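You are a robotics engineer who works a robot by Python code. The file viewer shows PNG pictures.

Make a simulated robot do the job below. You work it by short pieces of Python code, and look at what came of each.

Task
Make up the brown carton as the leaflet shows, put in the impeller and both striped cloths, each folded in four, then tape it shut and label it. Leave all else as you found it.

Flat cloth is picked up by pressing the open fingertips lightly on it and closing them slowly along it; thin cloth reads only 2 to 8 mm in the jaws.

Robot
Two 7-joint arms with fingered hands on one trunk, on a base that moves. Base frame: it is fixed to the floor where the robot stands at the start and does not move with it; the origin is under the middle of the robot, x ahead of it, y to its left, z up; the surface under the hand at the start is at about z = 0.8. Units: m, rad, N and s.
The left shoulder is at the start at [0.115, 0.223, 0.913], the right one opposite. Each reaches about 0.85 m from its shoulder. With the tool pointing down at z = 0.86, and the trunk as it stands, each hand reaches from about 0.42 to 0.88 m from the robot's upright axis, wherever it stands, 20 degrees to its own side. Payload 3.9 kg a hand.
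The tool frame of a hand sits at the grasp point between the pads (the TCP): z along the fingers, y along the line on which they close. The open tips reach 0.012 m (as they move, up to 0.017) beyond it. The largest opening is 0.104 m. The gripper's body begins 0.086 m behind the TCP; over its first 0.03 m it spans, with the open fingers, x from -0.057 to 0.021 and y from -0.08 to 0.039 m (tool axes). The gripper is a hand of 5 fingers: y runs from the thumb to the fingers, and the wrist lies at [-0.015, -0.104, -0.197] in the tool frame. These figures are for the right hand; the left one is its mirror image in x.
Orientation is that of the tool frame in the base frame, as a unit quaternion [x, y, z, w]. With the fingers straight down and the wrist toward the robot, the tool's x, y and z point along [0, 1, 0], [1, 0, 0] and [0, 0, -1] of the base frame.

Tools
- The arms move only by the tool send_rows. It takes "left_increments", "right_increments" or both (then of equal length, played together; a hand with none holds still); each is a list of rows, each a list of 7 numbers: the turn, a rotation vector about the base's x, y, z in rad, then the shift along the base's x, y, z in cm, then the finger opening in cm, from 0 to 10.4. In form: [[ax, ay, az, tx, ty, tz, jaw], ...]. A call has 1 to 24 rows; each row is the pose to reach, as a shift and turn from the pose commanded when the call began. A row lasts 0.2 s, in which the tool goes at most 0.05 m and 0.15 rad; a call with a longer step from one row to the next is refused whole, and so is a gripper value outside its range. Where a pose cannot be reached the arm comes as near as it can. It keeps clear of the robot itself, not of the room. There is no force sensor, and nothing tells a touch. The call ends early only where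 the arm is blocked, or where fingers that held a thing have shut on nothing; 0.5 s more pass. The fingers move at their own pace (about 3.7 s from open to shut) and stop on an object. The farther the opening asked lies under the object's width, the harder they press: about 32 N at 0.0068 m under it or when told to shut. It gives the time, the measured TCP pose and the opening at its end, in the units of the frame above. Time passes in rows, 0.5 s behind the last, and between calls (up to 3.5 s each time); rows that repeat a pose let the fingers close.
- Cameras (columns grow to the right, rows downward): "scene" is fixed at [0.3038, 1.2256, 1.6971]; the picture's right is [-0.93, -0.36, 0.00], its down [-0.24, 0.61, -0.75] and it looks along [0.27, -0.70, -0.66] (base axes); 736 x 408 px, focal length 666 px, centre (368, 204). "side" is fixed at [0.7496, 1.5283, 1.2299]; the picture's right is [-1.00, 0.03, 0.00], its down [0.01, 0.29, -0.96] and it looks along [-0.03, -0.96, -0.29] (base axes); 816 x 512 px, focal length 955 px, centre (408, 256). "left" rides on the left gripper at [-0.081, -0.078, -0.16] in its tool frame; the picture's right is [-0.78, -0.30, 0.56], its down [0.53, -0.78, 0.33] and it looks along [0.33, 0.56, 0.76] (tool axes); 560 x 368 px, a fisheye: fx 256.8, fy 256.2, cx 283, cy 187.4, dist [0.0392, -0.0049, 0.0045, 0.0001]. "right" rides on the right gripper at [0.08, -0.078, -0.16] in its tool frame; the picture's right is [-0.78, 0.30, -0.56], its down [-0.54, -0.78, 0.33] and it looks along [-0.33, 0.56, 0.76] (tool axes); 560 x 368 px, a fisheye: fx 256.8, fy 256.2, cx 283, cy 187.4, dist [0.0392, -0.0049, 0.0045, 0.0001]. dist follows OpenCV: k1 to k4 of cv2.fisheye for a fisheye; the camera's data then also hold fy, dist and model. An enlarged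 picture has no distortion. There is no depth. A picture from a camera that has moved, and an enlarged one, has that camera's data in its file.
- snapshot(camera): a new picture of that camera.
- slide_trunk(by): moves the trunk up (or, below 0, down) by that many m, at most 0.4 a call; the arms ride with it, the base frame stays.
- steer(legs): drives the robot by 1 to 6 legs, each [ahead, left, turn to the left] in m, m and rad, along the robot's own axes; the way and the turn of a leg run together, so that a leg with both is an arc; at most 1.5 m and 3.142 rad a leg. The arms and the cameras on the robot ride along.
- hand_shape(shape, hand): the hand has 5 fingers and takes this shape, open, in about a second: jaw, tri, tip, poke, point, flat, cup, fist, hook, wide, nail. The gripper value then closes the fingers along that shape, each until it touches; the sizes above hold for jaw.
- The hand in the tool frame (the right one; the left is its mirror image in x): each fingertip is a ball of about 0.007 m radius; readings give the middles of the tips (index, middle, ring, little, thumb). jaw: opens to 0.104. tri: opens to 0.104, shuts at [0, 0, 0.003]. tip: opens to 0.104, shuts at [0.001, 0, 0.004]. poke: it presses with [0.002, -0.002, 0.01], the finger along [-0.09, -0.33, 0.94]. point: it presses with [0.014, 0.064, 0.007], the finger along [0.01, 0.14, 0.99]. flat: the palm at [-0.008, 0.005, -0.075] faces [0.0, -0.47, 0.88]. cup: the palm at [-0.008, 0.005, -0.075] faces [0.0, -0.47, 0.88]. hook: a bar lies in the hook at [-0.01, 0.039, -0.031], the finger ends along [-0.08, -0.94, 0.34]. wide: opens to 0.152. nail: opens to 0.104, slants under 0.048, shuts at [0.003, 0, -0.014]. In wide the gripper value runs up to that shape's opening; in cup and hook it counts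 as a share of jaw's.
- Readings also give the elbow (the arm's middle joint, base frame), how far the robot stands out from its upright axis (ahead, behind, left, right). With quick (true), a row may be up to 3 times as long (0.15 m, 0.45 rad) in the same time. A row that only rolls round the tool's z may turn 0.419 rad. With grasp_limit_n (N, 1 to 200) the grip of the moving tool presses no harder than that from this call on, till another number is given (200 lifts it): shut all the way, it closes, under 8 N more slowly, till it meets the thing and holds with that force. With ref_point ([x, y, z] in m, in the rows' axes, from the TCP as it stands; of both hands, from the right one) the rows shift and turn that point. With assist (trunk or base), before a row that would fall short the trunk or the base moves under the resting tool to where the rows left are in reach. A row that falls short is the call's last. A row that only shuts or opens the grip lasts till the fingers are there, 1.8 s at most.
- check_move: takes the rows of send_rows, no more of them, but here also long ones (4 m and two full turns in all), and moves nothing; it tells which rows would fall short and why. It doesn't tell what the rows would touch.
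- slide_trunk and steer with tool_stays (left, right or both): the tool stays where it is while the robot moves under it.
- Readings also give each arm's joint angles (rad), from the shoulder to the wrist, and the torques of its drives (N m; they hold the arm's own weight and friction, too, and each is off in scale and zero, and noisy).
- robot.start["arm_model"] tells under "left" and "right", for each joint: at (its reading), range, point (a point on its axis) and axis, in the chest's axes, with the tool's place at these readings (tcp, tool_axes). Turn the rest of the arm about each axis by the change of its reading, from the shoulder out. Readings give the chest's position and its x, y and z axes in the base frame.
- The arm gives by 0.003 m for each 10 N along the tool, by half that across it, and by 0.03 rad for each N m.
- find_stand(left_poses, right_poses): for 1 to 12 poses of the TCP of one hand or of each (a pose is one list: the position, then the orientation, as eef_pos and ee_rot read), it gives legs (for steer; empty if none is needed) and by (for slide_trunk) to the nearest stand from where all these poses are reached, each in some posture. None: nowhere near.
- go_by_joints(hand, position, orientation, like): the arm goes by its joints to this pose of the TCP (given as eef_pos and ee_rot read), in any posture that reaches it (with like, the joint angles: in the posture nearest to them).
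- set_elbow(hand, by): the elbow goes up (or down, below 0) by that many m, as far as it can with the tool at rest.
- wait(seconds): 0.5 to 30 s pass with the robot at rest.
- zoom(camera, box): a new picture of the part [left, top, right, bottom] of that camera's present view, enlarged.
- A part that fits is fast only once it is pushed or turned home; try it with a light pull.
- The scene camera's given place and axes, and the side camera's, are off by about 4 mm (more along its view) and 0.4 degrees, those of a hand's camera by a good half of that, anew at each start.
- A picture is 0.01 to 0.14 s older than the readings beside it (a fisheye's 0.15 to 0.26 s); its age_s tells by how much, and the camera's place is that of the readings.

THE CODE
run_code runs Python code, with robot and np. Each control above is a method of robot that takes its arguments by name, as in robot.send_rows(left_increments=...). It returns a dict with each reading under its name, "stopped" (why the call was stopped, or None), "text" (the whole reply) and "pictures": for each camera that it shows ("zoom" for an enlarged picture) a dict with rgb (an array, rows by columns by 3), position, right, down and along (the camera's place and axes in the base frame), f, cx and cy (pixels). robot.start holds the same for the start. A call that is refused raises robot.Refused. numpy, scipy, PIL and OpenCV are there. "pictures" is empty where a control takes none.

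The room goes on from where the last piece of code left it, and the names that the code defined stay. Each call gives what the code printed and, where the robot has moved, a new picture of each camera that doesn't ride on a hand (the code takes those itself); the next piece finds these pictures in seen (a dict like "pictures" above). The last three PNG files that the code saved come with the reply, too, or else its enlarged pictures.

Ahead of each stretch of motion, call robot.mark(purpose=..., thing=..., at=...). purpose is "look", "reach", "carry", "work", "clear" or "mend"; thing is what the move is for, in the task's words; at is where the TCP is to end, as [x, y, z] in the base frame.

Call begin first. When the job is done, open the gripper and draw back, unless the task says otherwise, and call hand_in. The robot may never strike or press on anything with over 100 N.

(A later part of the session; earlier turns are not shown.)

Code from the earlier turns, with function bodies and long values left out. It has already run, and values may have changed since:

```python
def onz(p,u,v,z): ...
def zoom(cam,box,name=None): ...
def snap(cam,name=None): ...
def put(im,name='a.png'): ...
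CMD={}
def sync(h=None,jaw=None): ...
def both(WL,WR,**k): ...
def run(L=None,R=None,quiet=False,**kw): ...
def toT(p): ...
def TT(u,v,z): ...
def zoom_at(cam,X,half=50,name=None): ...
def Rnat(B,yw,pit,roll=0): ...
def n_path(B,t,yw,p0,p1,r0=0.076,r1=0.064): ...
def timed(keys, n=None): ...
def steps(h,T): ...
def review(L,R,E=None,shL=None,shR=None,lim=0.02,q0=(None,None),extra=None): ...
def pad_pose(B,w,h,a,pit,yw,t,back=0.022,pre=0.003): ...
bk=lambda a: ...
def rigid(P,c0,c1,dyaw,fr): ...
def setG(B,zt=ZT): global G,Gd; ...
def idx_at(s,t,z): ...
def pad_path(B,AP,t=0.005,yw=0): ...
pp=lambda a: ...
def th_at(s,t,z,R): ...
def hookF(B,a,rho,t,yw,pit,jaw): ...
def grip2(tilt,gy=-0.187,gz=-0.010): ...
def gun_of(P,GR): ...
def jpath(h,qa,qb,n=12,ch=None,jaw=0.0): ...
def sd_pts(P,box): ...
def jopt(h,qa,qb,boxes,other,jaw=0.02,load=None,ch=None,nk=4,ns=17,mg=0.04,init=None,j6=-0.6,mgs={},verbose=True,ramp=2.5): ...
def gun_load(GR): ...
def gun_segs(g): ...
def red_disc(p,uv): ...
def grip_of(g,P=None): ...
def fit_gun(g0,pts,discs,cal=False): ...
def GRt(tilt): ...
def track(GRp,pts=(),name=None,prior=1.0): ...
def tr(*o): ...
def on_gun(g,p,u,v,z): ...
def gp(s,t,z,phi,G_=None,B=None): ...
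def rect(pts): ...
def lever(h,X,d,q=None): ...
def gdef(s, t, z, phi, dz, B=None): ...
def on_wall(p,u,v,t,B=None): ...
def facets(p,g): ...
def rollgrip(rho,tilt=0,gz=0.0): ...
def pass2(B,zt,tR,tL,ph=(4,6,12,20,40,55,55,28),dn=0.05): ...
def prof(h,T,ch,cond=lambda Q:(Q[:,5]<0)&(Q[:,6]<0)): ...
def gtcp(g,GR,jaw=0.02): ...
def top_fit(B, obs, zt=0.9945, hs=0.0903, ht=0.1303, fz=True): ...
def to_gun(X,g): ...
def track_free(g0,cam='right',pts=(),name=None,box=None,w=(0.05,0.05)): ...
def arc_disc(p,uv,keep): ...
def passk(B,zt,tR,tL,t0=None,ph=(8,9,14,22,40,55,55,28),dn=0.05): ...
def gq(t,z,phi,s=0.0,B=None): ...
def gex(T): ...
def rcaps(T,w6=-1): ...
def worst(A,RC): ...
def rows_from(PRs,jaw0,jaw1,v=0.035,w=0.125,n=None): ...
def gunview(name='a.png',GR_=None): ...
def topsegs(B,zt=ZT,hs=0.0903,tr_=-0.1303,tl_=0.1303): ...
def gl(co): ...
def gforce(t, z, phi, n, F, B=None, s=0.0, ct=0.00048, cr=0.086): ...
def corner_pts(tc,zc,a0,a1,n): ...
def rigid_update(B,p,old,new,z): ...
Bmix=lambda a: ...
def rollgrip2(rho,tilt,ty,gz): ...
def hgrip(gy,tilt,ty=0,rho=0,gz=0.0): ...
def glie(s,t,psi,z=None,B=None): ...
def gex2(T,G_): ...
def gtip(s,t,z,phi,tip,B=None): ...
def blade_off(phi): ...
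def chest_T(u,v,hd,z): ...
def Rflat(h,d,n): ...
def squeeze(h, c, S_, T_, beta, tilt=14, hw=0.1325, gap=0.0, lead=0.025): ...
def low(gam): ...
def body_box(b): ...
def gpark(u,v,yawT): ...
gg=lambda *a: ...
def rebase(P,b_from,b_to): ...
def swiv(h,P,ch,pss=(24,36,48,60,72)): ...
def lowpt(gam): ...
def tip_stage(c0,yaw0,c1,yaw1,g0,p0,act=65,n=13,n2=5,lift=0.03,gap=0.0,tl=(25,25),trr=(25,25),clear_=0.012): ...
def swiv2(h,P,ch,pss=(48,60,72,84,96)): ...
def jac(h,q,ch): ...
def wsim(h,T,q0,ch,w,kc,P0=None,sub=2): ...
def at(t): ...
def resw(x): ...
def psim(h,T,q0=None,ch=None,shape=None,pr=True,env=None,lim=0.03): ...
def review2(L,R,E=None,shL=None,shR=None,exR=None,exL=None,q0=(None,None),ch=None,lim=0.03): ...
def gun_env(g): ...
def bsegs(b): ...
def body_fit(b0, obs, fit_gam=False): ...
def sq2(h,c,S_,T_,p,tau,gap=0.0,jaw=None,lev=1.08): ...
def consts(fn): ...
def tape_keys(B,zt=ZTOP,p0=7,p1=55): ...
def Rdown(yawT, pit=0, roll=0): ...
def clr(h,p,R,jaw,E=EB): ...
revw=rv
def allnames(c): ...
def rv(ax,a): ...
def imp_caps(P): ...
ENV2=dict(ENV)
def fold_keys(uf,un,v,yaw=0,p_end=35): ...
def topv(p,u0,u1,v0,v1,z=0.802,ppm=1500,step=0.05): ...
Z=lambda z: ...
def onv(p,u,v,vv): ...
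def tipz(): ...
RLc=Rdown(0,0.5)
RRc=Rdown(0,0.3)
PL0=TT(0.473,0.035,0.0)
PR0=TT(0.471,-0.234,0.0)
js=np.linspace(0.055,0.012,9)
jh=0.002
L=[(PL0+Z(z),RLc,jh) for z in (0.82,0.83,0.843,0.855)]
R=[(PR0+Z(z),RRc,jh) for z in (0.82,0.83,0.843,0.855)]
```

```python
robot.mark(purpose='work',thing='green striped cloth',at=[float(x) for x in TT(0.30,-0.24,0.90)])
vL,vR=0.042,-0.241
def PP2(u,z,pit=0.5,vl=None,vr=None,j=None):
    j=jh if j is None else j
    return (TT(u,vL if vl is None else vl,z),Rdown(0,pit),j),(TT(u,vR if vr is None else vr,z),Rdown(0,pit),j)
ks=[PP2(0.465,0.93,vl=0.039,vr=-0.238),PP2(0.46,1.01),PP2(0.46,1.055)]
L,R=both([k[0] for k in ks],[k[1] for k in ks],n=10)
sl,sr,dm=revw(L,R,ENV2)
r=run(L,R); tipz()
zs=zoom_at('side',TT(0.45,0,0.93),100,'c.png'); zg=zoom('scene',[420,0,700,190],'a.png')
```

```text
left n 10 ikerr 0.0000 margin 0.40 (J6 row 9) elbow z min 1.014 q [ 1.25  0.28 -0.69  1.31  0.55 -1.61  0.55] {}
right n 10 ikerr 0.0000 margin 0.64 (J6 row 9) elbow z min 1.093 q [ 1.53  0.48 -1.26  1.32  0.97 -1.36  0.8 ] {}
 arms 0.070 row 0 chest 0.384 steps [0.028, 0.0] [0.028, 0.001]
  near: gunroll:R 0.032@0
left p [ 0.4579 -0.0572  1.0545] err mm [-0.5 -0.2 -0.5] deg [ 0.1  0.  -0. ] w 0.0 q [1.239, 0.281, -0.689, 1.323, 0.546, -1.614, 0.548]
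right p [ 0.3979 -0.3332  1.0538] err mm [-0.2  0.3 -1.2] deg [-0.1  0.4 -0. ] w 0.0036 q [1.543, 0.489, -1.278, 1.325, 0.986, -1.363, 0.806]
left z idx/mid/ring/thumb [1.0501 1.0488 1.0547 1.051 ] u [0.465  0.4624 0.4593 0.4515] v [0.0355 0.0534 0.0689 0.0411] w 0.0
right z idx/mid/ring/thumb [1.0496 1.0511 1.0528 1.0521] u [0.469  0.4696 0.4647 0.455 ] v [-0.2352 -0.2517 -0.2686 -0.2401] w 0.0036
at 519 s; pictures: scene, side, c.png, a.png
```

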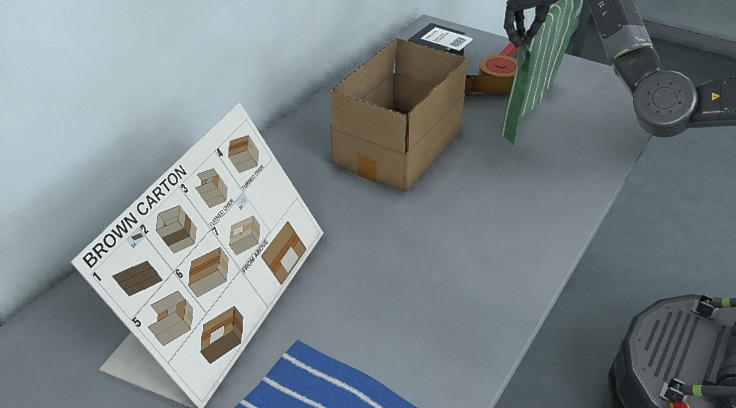

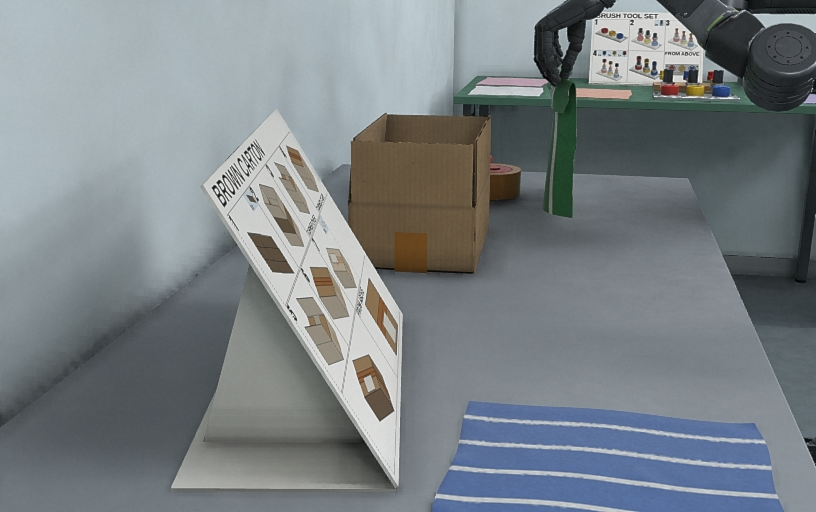

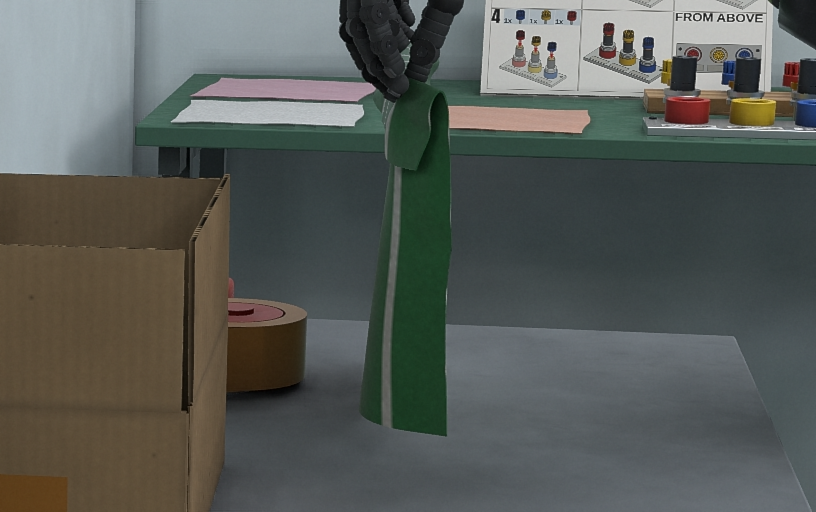

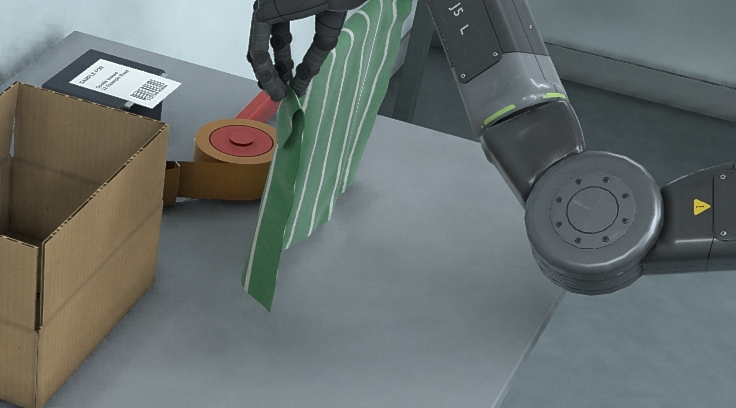

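```python
print(toT(tr((zs,447,436),(zg,269,311))),toT(tr((zs,362,412),(zg,241,287))),toT(tr((zs,386,428),(zg,244,291))))
print(toT(tr((zs,416,170),(zg,283,148))))
for uv in ((287,249),(308,233),(330,220),(345,193)): print(np.round(toT(onz(zg,*uv,0.82)),3))
pl=snap('left','a.png'); pr=snap('right','b.png'); zs=zoom_at('side',TT(0.45,0,0.93),100,'c.png')
```

```text
[0.4203 0.1026 0.8352] [0.4698 0.0753 0.8373] [0.4592 0.079  0.8321]
[0.4473 0.068  0.9994]
[ 0.461 -0.038  0.82 ]
[ 0.454 -0.081  0.82 ]
[ 0.444 -0.12   0.82 ]
[ 0.452 -0.184  0.82 ]
at 521 s; pictures: a.png, b.png, c.png
```

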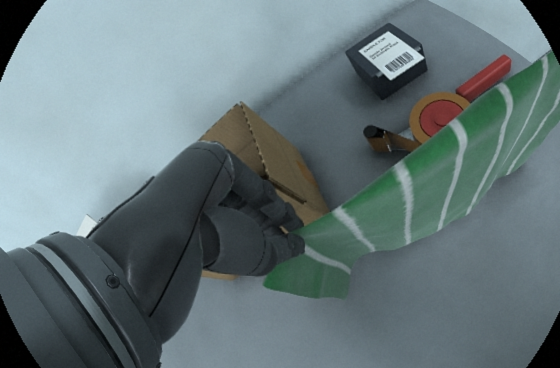

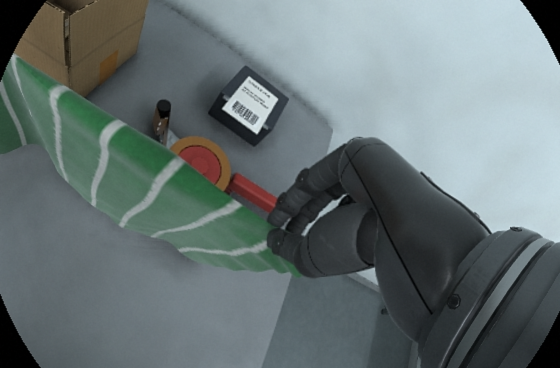

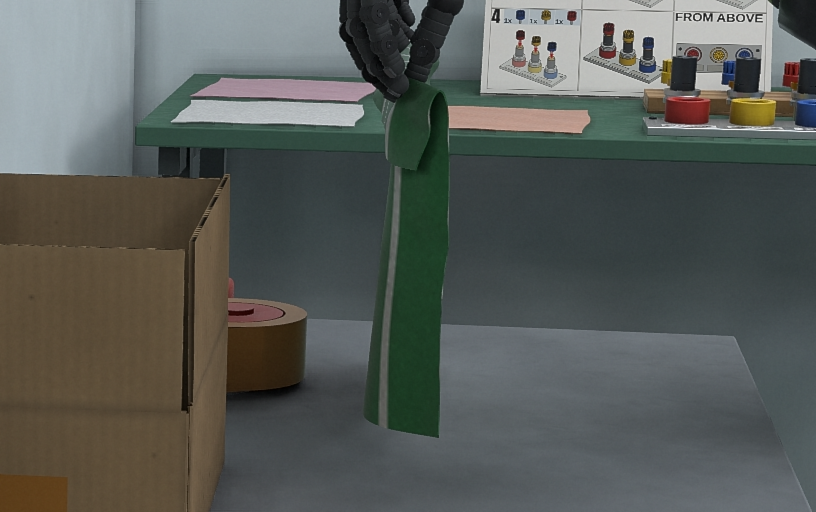

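```python
def PP3(u,z,yl=0,yr=0,pit=0.5,j=None,dv=0):
    j=jh if j is None else j
    return (TT(u,vL+dv,z),Rdown(yl,pit),j),(TT(u,vR+dv,z),Rdown(yr,pit),j)
ks=[PP3(0.47,1.04,-18),PP3(0.445,1.015,-25),PP3(0.40,0.985,-25),PP3(0.35,0.945,-20),PP3(0.30,0.895,-12)]
L,R=both([k[0] for k in ks],[k[1] for k in ks],n=18)
sl,sr,dm=revw(L,R,ENV2)
r=run(L,R); tipz()
zs=zoom_at('side',TT(0.38,0,0.85),70,'c.png'); zg=zoom('scene',[460,40,700,200],'a.png'); pl=snap('left'); pr=snap('right'); put(np.hstack([pl['rgb'],pr['rgb']]),'b.png')
```

```text
left n 18 ikerr 0.0000 margin 0.41 (J6 row 0) elbow z min 0.973 q [ 0.67  0.56 -0.72  1.98  0.5  -1.49  0.63] {}
right n 18 ikerr 0.0000 margin 0.51 (J4 row 17) elbow z min 1.091 q [ 1.17  0.76 -1.39  2.    0.63 -1.37  1.26] {}
 arms 0.085 row 0 chest 0.226 steps [0.022, 0.068] [0.016, 0.0]
  near: 
left p [ 0.3018 -0.0226  0.8946] err mm [-0.3  0.3 -0.4] deg [ 0.  -0.1 -0. ] w 0.0 q [0.653, 0.55, -0.689, 1.99, 0.489, -1.508, 0.616]
right p [ 0.2412 -0.2988  0.8936] err mm [-0.6  0.6 -1.4] deg [ 0.   0.4 -0. ] w 0.0032 q [1.21, 0.768, -1.426, 2.0, 0.648, -1.358, 1.283]
left z idx/mid/ring/thumb [0.8896 0.8896 0.8948 0.8909] u [0.3044 0.3054 0.3051 0.2928] v [0.0351 0.0523 0.0689 0.0431] w 0.0
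right z idx/mid/ring/thumb [0.8894 0.8908 0.8925 0.8919] u [0.3085 0.3092 0.3043 0.2945] v [-0.235  -0.2515 -0.2684 -0.2399] w 0.0032
at 525 s; pictures: scene, side, c.png, a.png, b.png
```

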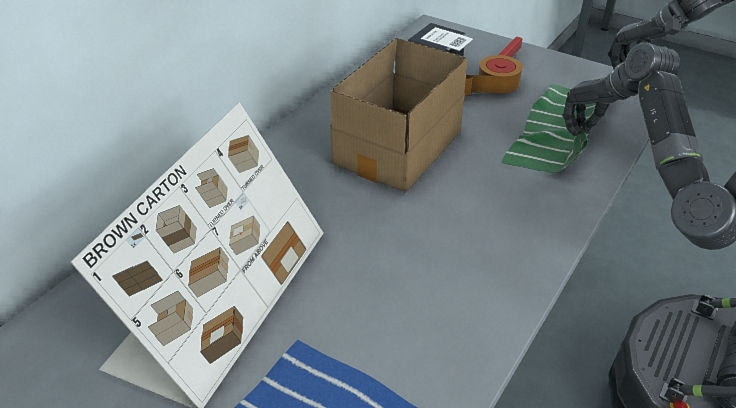

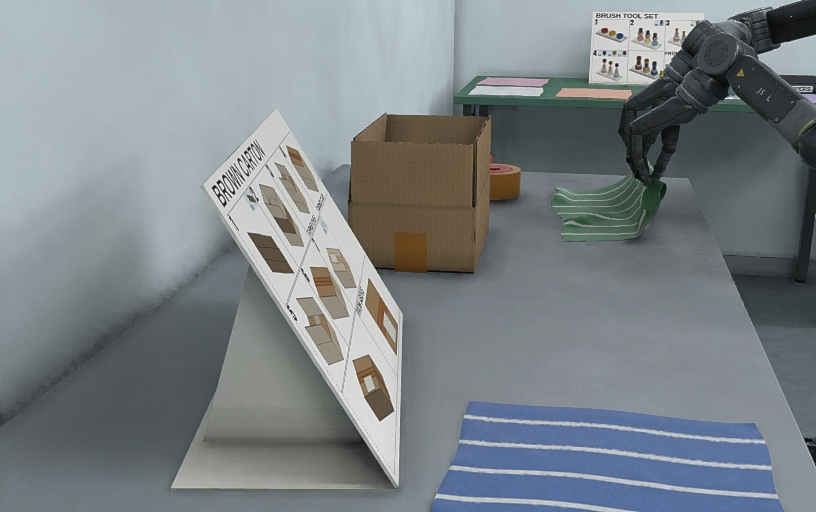

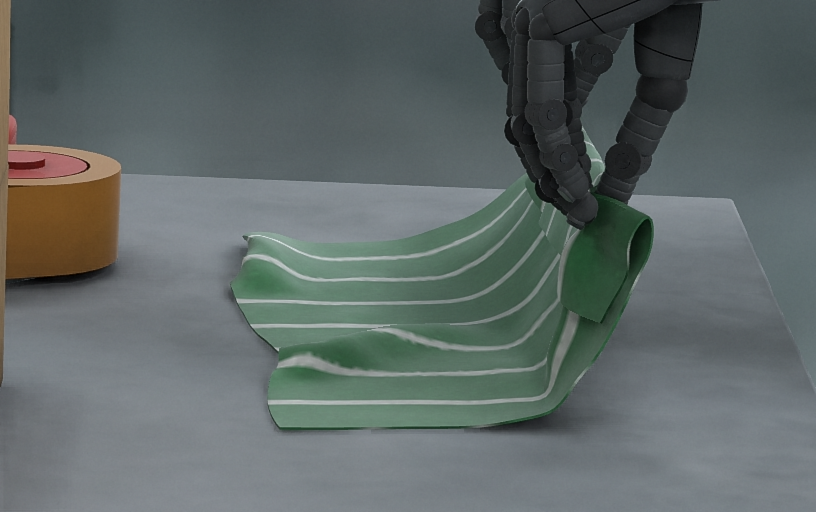

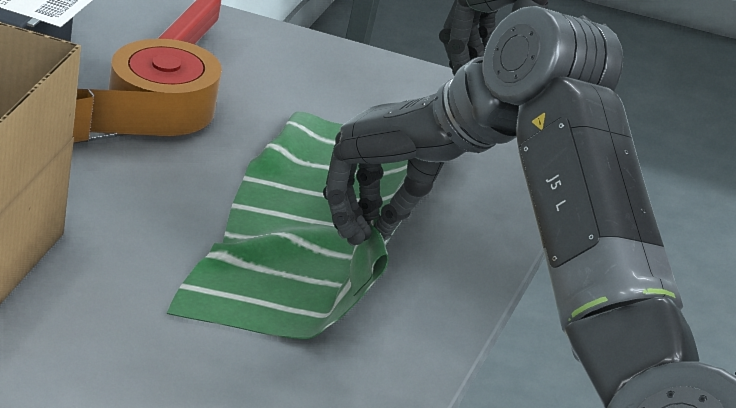

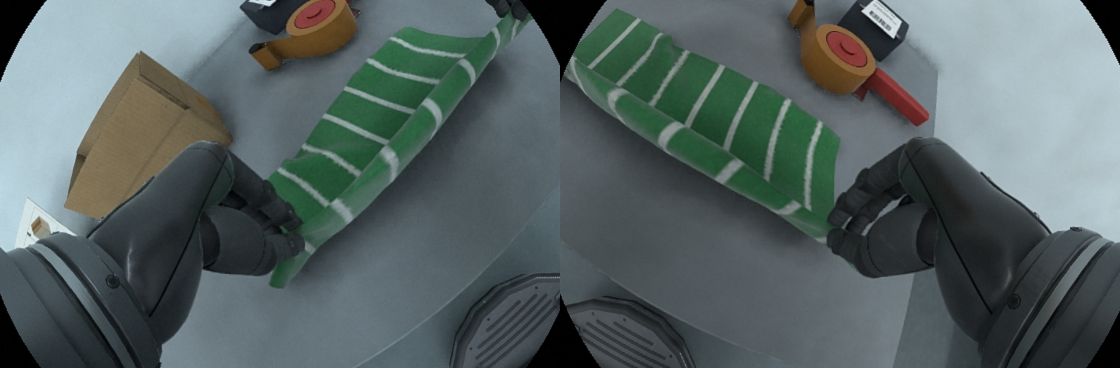

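```python
put(topv(zg,0.24,0.52,-0.33,0.17,ppm=1800,step=0.02),'a.png'); put(topv(pr,0.24,0.52,-0.33,0.17,ppm=1800,step=0.02),'b.png'); put(topv(pl,0.24,0.52,-0.33,0.17,ppm=1800,step=0.02),'c.png')
```

```text
at 525 s; pictures: a.png, b.png, c.png
```

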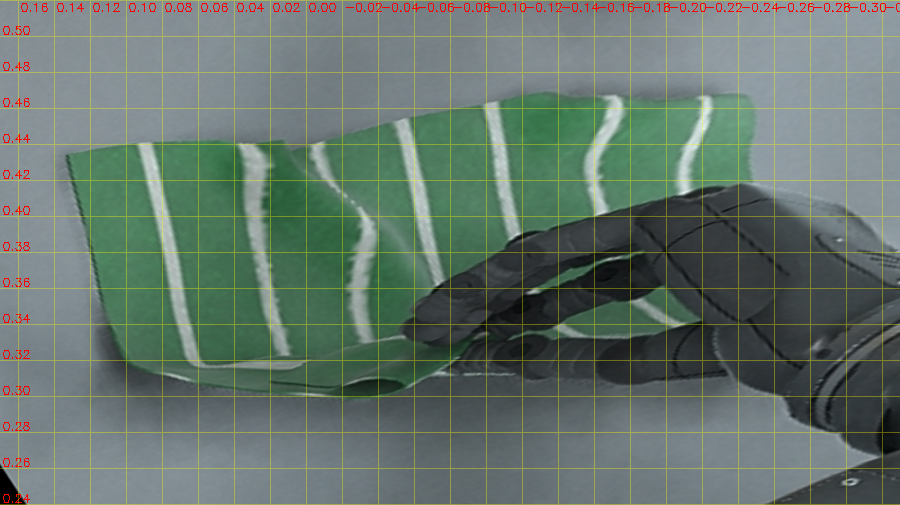

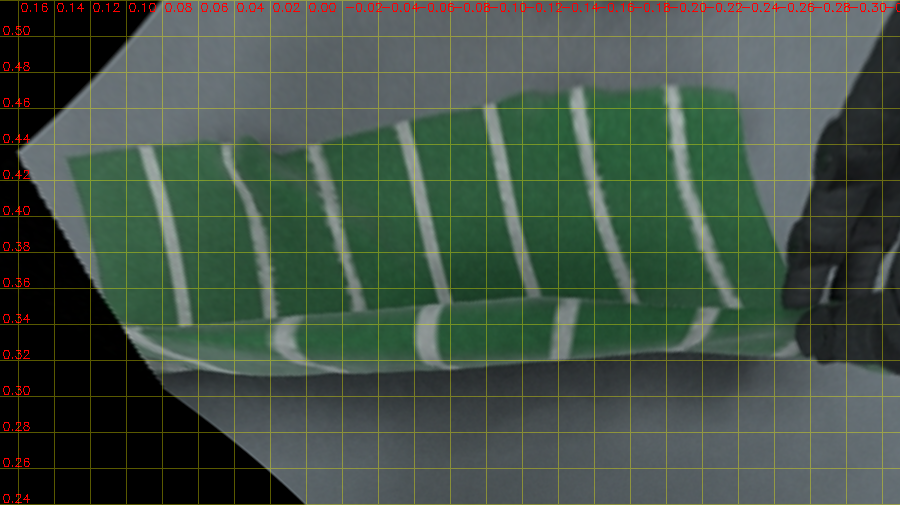

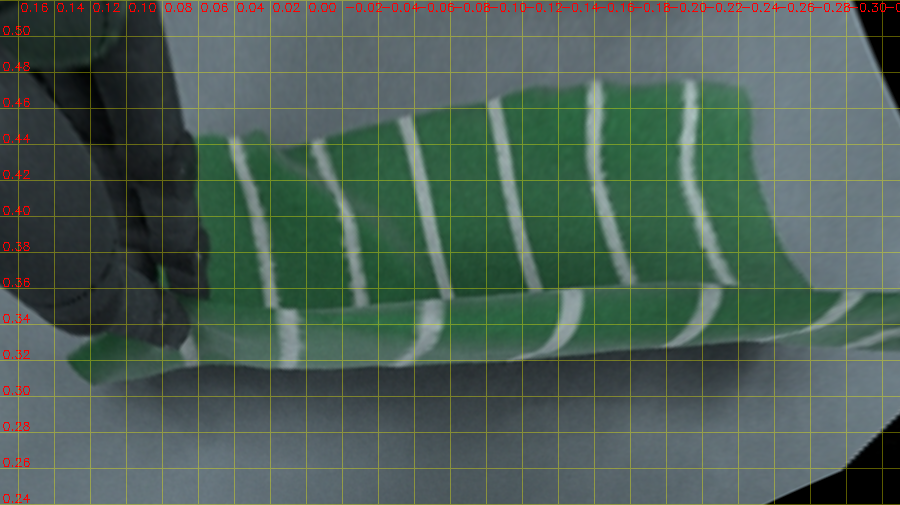

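```python
def PP4(ul,vl,ur,vr,z,yl,yr,pit,j=None):
    j=jh if j is None else j
    return (TT(ul,vl,z),Rdown(yl,pit),j),(TT(ur,vr,z),Rdown(yr,pit),j)
ks=[PP4(0.34,0.057,0.355,-0.226,0.882,-18,3,18),PP4(0.392,0.074,0.420,-0.209,0.853,-20,6,35)]
L,R=both([k[0] for k in ks],[k[1] for k in ks],n=10)
sl,sr,dm=revw(L,R,ENV2)
r=run(L,R); tipz()
zs=zoom_at('side',TT(0.39,0,0.84),55,'c.png'); zg=zoom('scene',[460,60,660,190],'a.png'); pl=snap('left'); pr=snap('right'); put(np.hstack([pl['rgb'],pr['rgb']]),'b.png')
```

```text
left n 10 ikerr 0.0000 margin 0.52 (J4 row 1) elbow z min 0.940 q [ 0.39  0.61 -0.59  1.71  0.24 -0.46  0.49] {}
right n 10 ikerr 0.0000 margin 0.52 (J4 row 0) elbow z min 1.025 q [ 0.96  0.61 -1.44  1.64 -0.3  -0.92  1.59] {}
 arms 0.106 row 0 chest 0.226 steps [0.018, 0.086] [0.02, 0.085]
  near: 
left p [ 0.398  -0.0109  0.8528] err mm [-0.8  0.3 -0.2] deg [ 0.1 -0.1  0. ] w 0.0 q [0.374, 0.606, -0.579, 1.719, 0.234, -0.468, 0.478]
right p [ 0.3649 -0.2925  0.8515] err mm [-0.9  1.2 -1.5] deg [0.  0.2 0. ] w 0.0036 q [0.977, 0.618, -1.477, 1.646, -0.298, -0.93, 1.618]
left z idx/mid/ring/thumb [0.8521 0.8504 0.8528 0.8458] u [0.3965 0.399  0.4001 0.3875] v [0.0658 0.0832 0.0998 0.0748] w 0.0
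right z idx/mid/ring/thumb [0.8533 0.8549 0.8534 0.8474] u [0.4281 0.4296 0.4265 0.4158] v [-0.2014 -0.2179 -0.2352 -0.2077] w 0.0036
at 531 s; pictures: scene, side, c.png, a.png, b.png
```

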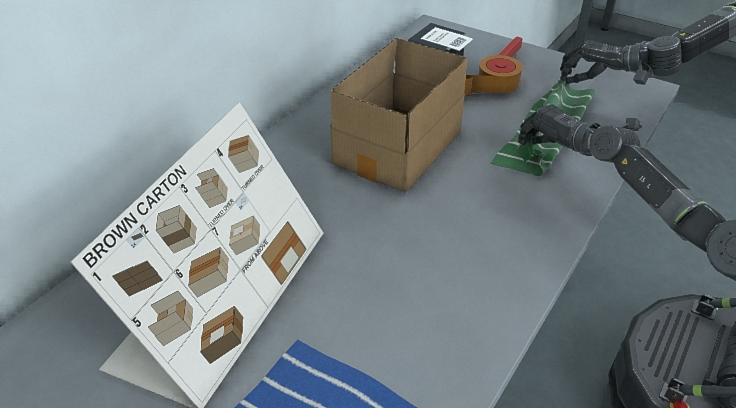

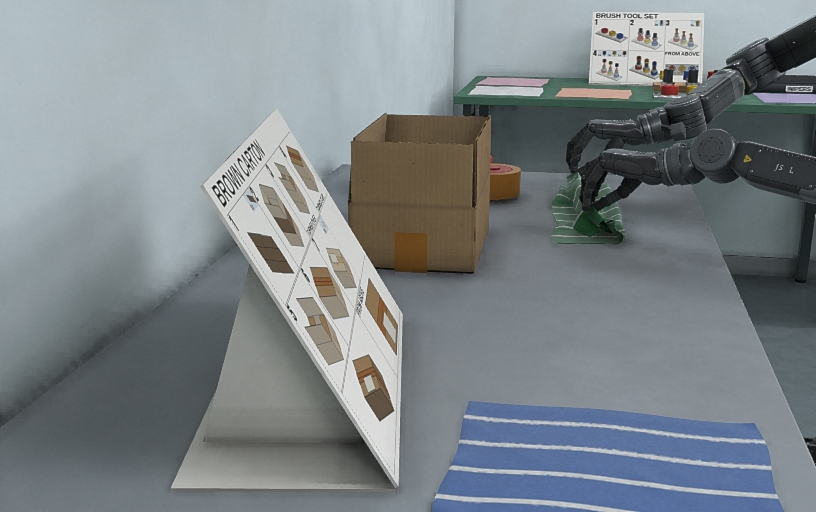

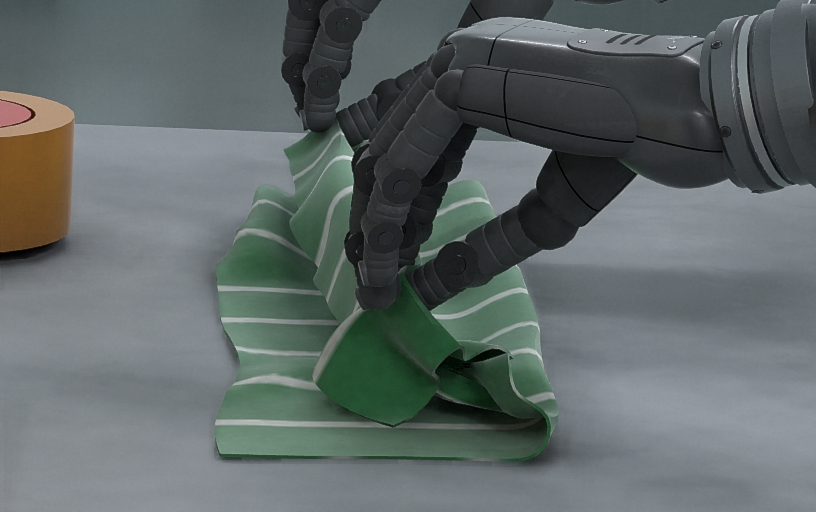

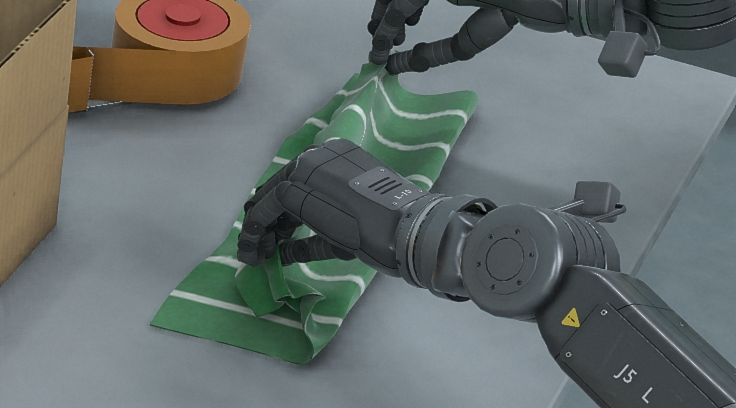

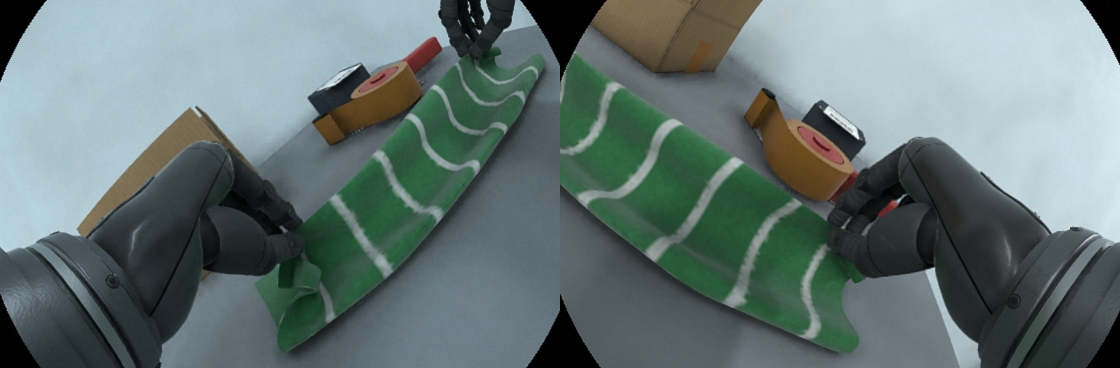

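```python
for nm,(x,y,vv) in dict(bl=(218,457,0.13),spine=(555,415,0.125),bs1=(216,423,0.088),flapS1=(315,378,0.08),flapC=(395,426,0.115),bs7=(255,202,-0.2),spR=(482,182,-0.25),flapR=(286,150,-0.24),flapR7=(294,180,-0.2),flap6=(290,225,-0.15),flap5=(315,265,-0.1)).items(): print(nm,np.round(onv(zs,x,y,vv),3))
print(toT(tr((zs,395,426),(zg,258,317))),toT(tr((zs,315,378),(zg,236,284))))
put(topv(zg,0.28,0.52,-0.30,0.17,ppm=1800,step=0.02),'a.png')
za=zoom_at('left',TT(0.39,0.10,0.83),70,'b.png'); zb=zoom_at('left',TT(0.42,-0.2,0.83),60,'c.png')
```

```text
bl [0.454 0.13  0.795]
spine [0.339 0.125 0.815]
bs1 [0.457 0.088 0.796]
flapS1 [0.422 0.08  0.812]
flapC [0.393 0.115 0.805]
bs7 [ 0.454 -0.2    0.813]
spR [ 0.359 -0.25   0.815]
flapR [ 0.442 -0.24   0.828]
flapR7 [ 0.438 -0.2    0.824]
flap6 [ 0.438 -0.15   0.816]
flap5 [ 0.426 -0.1    0.811]
[0.3931 0.0961 0.8003] [0.4202 0.0804 0.811 ]
at 534 s; pictures: a.png, b.png, c.png
```

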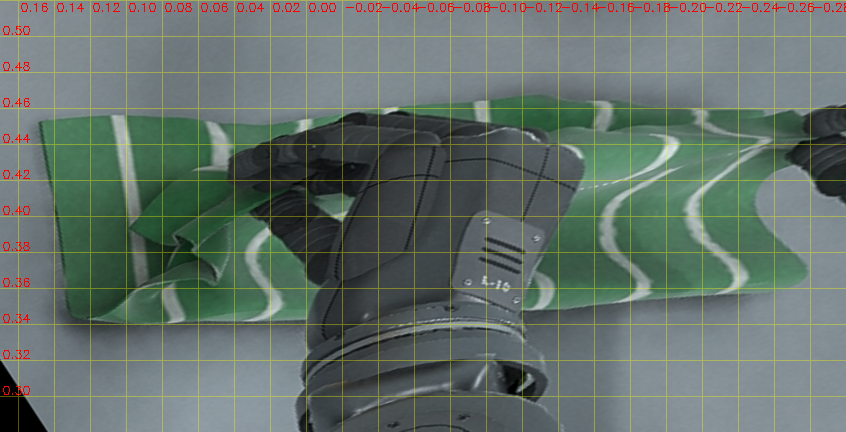

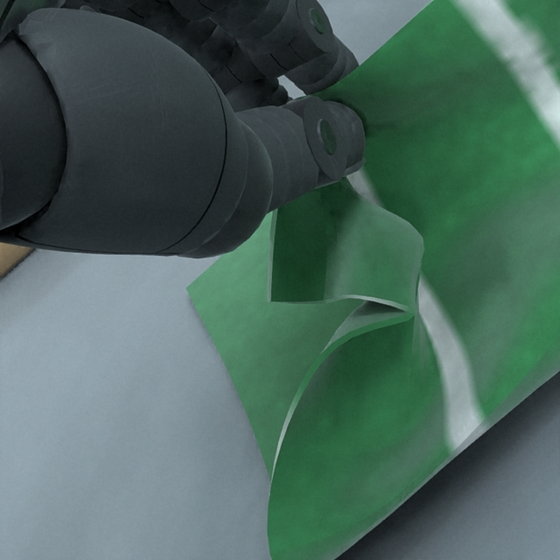

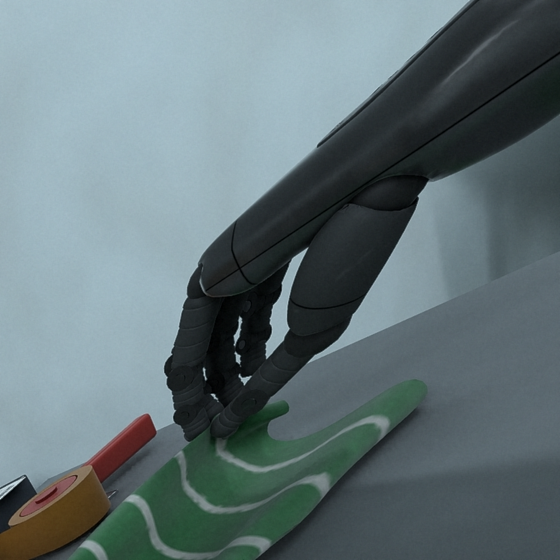

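```python
ks=[PP4(0.386,0.072,0.412,-0.211,0.838,-18,6,30),PP4(0.376,0.071,0.398,-0.212,0.823,-14,6,20)]
L,R=both([k[0] for k in ks],[k[1] for k in ks],n=6)
k1=PP4(0.376,0.071,0.398,-0.212,0.825,-14,6,18,0.016); k2=PP4(0.376,0.071,0.398,-0.212,0.831,-14,6,16,0.03); k3=PP4(0.372,0.075,0.392,-0.212,0.885,-10,6,10,0.04)
L+=timed([(0,L[-1]),(3,k1[0]),(6,k2[0]),(10,k3[0])]); R+=timed([(0,R[-1]),(3,k1[1]),(6,k2[1]),(10,k3[1])])
sl,sr,dm=revw(L,R,ENV2)
r=run(L,R); tipz()
zs=zoom_at('side',TT(0.39,0,0.83),50,'c.png'); zg=zoom('scene',[460,60,660,190],'a.png'); pl=snap('left'); pr=snap('right'); put(np.hstack([pl['rgb'],pr['rgb']]),'b.png')
```

```text
left n 16 ikerr 0.0000 margin 0.72 (J4 row 15) elbow z min 0.936 q [ 0.63  0.54 -0.62  1.79  0.41 -1.22  0.52] {'table': (0.009, 5)}
right n 16 ikerr 0.0000 margin 0.82 (J4 row 15) elbow z min 1.032 q [ 1.21  0.63 -1.46  1.69  0.5  -1.08  1.18] {'table': (0.009, 5)}
 arms 0.122 row 15 chest 0.268 steps [0.018, 0.069] [0.018, 0.064]
  near: table:L 0.009@6, table:R 0.009@6
left p [ 0.3789 -0.0056  0.884 ] err mm [-0.5  0.4 -1. ] deg [-0.  -0.1  0. ] w 0.038 q [0.623, 0.552, -0.625, 1.808, 0.408, -1.22, 0.527]
right p [ 0.3374 -0.2905  0.8839] err mm [-0.4  0.1 -1.1] deg [-0.2  0.2  0. ] w 0.0392 q [1.262, 0.635, -1.524, 1.709, 0.515, -1.072, 1.227]
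left z idx/mid/ring/thumb [0.8844 0.8847 0.889  0.8763] u [0.3974 0.3995 0.4038 0.3445] v [0.0649 0.0812 0.0981 0.0799] w 0.038
right z idx/mid/ring/thumb [0.8852 0.8851 0.8879 0.876 ] u [0.4175 0.4201 0.4214 0.3639] v [-0.2037 -0.2199 -0.2374 -0.2148] w 0.0392
at 537 s; pictures: scene, side, c.png, a.png, b.png
```

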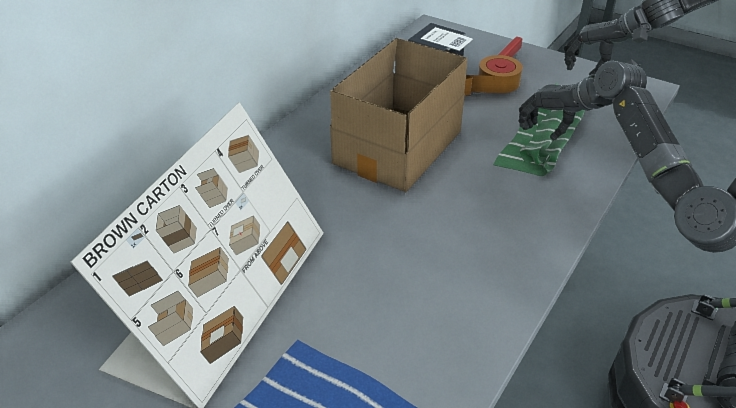

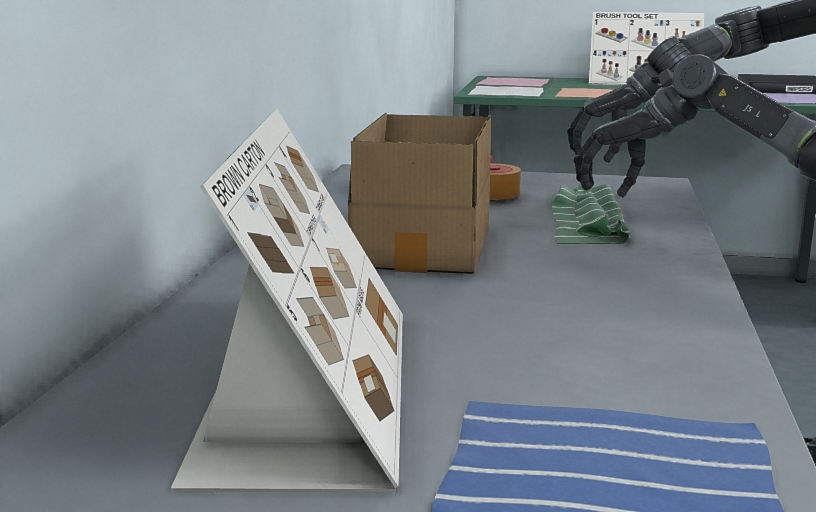

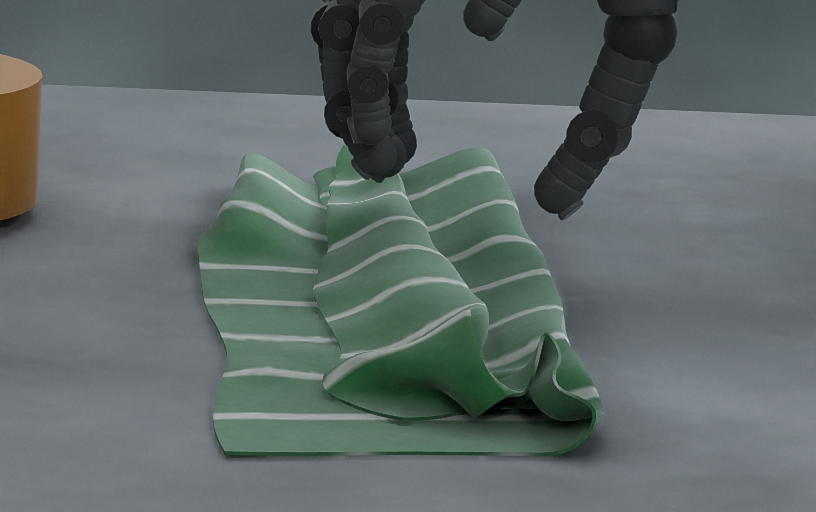

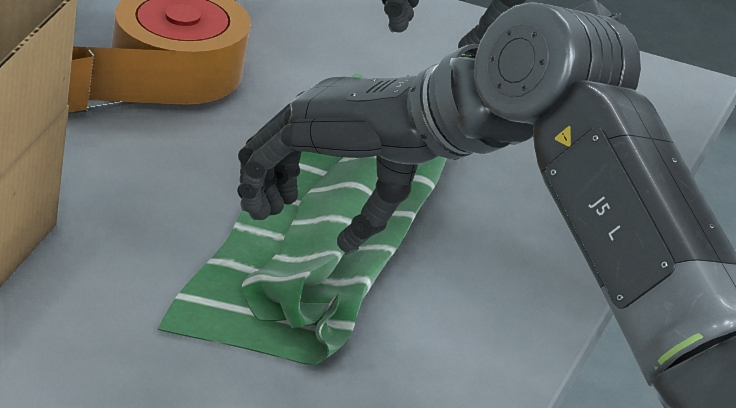

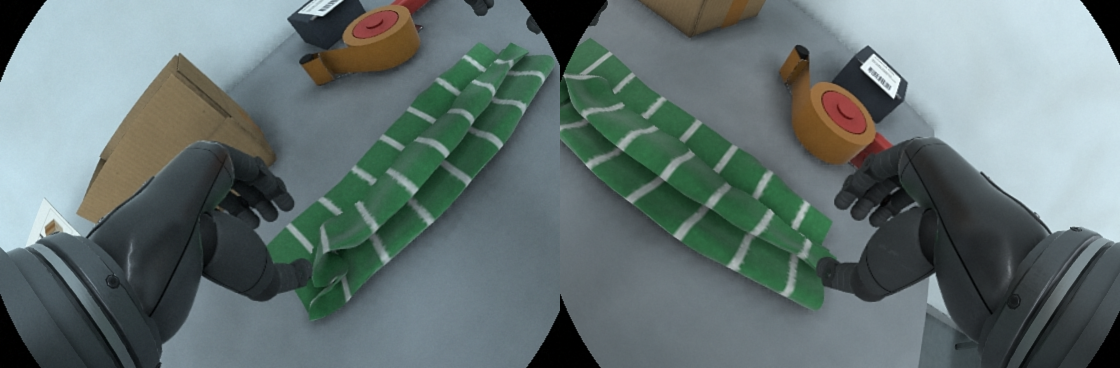

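```python
put(topv(pl,0.28,0.50,-0.30,0.17,z=0.808,ppm=1900,step=0.02),'a.png'); put(topv(pr,0.28,0.50,-0.30,0.17,z=0.808,ppm=1900,step=0.02),'b.png')
za=zoom_at('left',TT(0.37,0.07,0.81),60,'c.png')
```

```text
at 537 s; pictures: a.png, b.png, c.png
```

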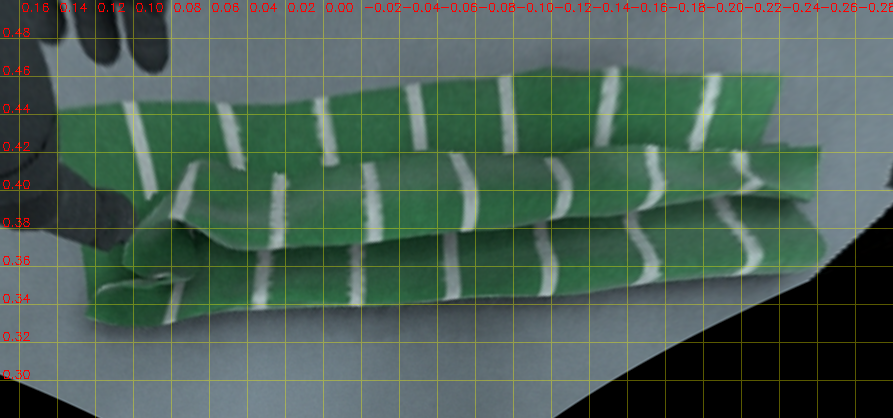

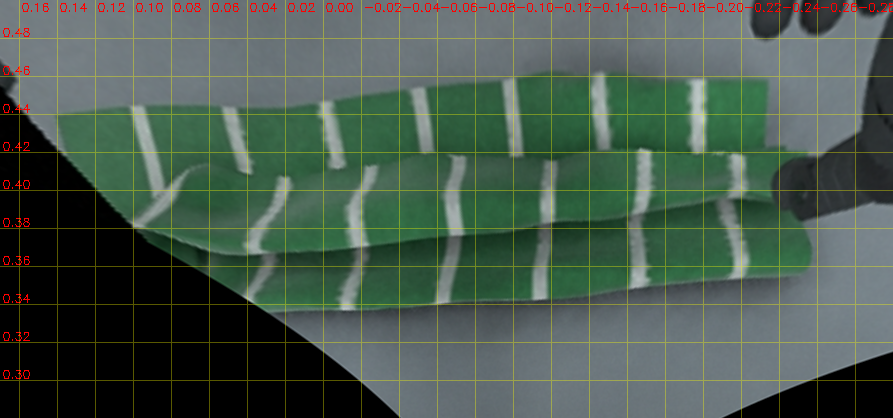

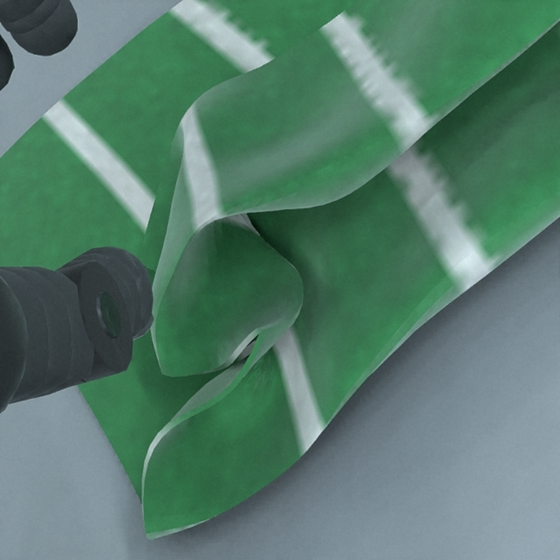

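```python
for nm,a,b in [('corner',(165,375),(475,414)),('fin',(258,335),(548,335)),('Zn1',(205,220),(478,306)),('Zn2',(415,142),(465,285)),('top edge1',(188,115),(326,384)),('spineL',(146,537),(598,418))]:
    print(nm,np.round(toT(tr((za,*a),(zs,*b))),4))
z2=zoom_at('side',TT(0.36,0.03,0.815),22,'a.png'); z3=zoom_at('scene',TT(0.36,0.07,0.815),22,'b.png'); z4=zoom_at('right',TT(0.38,-0.2,0.81),60,'c.png')
```

```text
corner [0.3653 0.1067 0.8044]
fin [0.3463 0.0753 0.8251]
Zn1 [0.3695 0.0707 0.8329]
Zn2 [0.3668 0.0248 0.8249]
top edge1 [0.4161 0.0688 0.8032]
spineL [0.3314 0.1237 0.8113]
at 537 s; pictures: a.png, b.png, c.png
```

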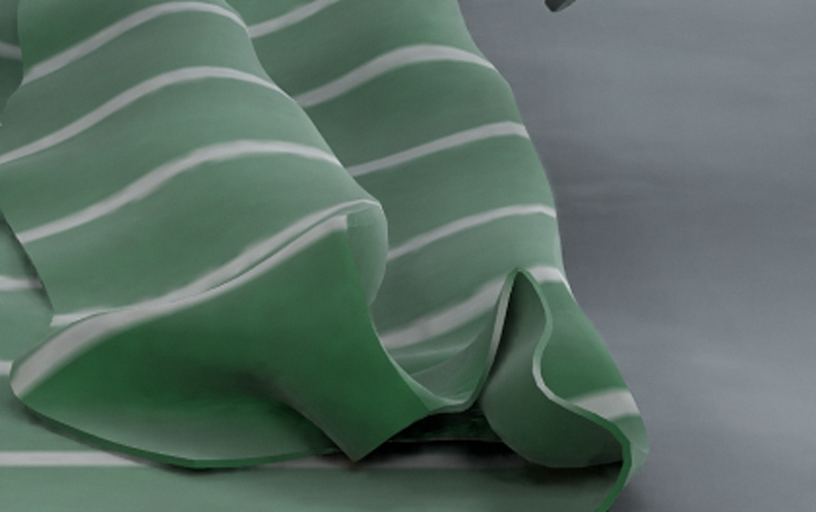

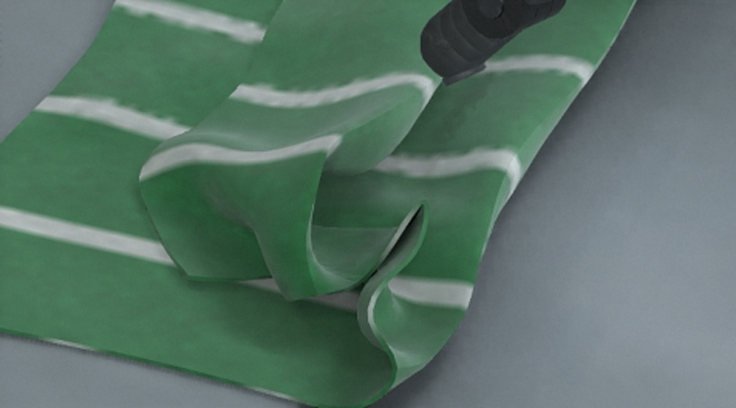

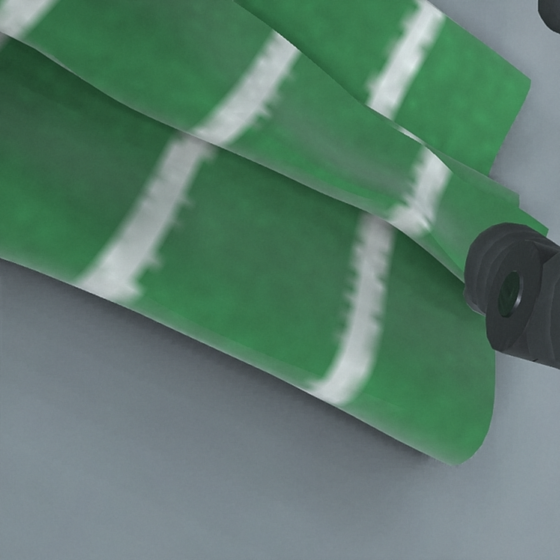

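```python
robot.mark(purpose='mend',thing='green striped cloth',at=[float(x) for x in TT(0.355,-0.215,0.817)])
jo=0.025
def PP5(ul,ur,z,j,pit=5,yl=3,yr=5,vl=0.045,vr=-0.215,jl=None):
    return (TT(ul,vl,z),Rdown(yl,pit),j if jl is None else jl),(TT(ur,vr,z+0.002),Rdown(yr,pit),j)
ks=[(0,(CMD['left'],CMD['right'])),(4,PP5(0.338,0.362,0.85,jo)),(6,PP5(0.338,0.363,0.83,jo)),(8,PP5(0.342,0.367,0.8155,jo))]
L=timed([(n,k[0]) for n,k in ks]); R=timed([(n,k[1]) for n,k in ks])
sl,sr,dm=revw(L,R,ENV2)
r=run(L,R); tipz()
zs=zoom_at('side',TT(0.36,0.03,0.82),30,'c.png'); pl=zoom_at('left',TT(0.345,0.045,0.815),90,'a.png'); pr=zoom_at('right',TT(0.367,-0.215,0.815),90,'b.png')
```

```text
left n 8 ikerr 0.0000 margin 0.57 (J6 row 3) elbow z min 0.932 q [ 0.53  0.41 -0.71  1.75  0.13 -1.34  0.79] {'table': (0.003, 7)}
right n 8 ikerr 0.0000 margin 0.78 (J4 row 2) elbow z min 1.070 q [ 1.15  0.61 -1.54  1.65  0.48 -1.04  1.25] {'table': (0.005, 7)}
 arms 0.065 row 3 chest 0.257 steps [0.019, 0.084] [0.015, 0.031]
  near: table:L 0.003@7, table:R 0.005@7
left p [ 0.3429 -0.0285  0.8151] err mm [-0.8  0.4 -0.4] deg [ 0.2  0.  -0.4] w 0.0272 q [0.527, 0.41, -0.698, 1.766, 0.129, -1.344, 0.778]
right p [ 0.3122 -0.2883  0.8167] err mm [-0.6 -0.1 -0.8] deg [-0.1  0.1  0.2] w 0.026 q [1.173, 0.618, -1.569, 1.662, 0.483, -1.038, 1.267]
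left z idx/mid/ring/thumb [0.8134 0.8126 0.8166 0.8103] u [0.3623 0.3612 0.3602 0.3203] v [0.0401 0.0568 0.0747 0.0441] w 0.0272
right z idx/mid/ring/thumb [0.8136 0.8142 0.8177 0.8117] u [0.3863 0.3882 0.389  0.3453] v [-0.2076 -0.2238 -0.2415 -0.2171] w 0.026
at 539 s; pictures: scene, side, c.png, a.png, b.png
```

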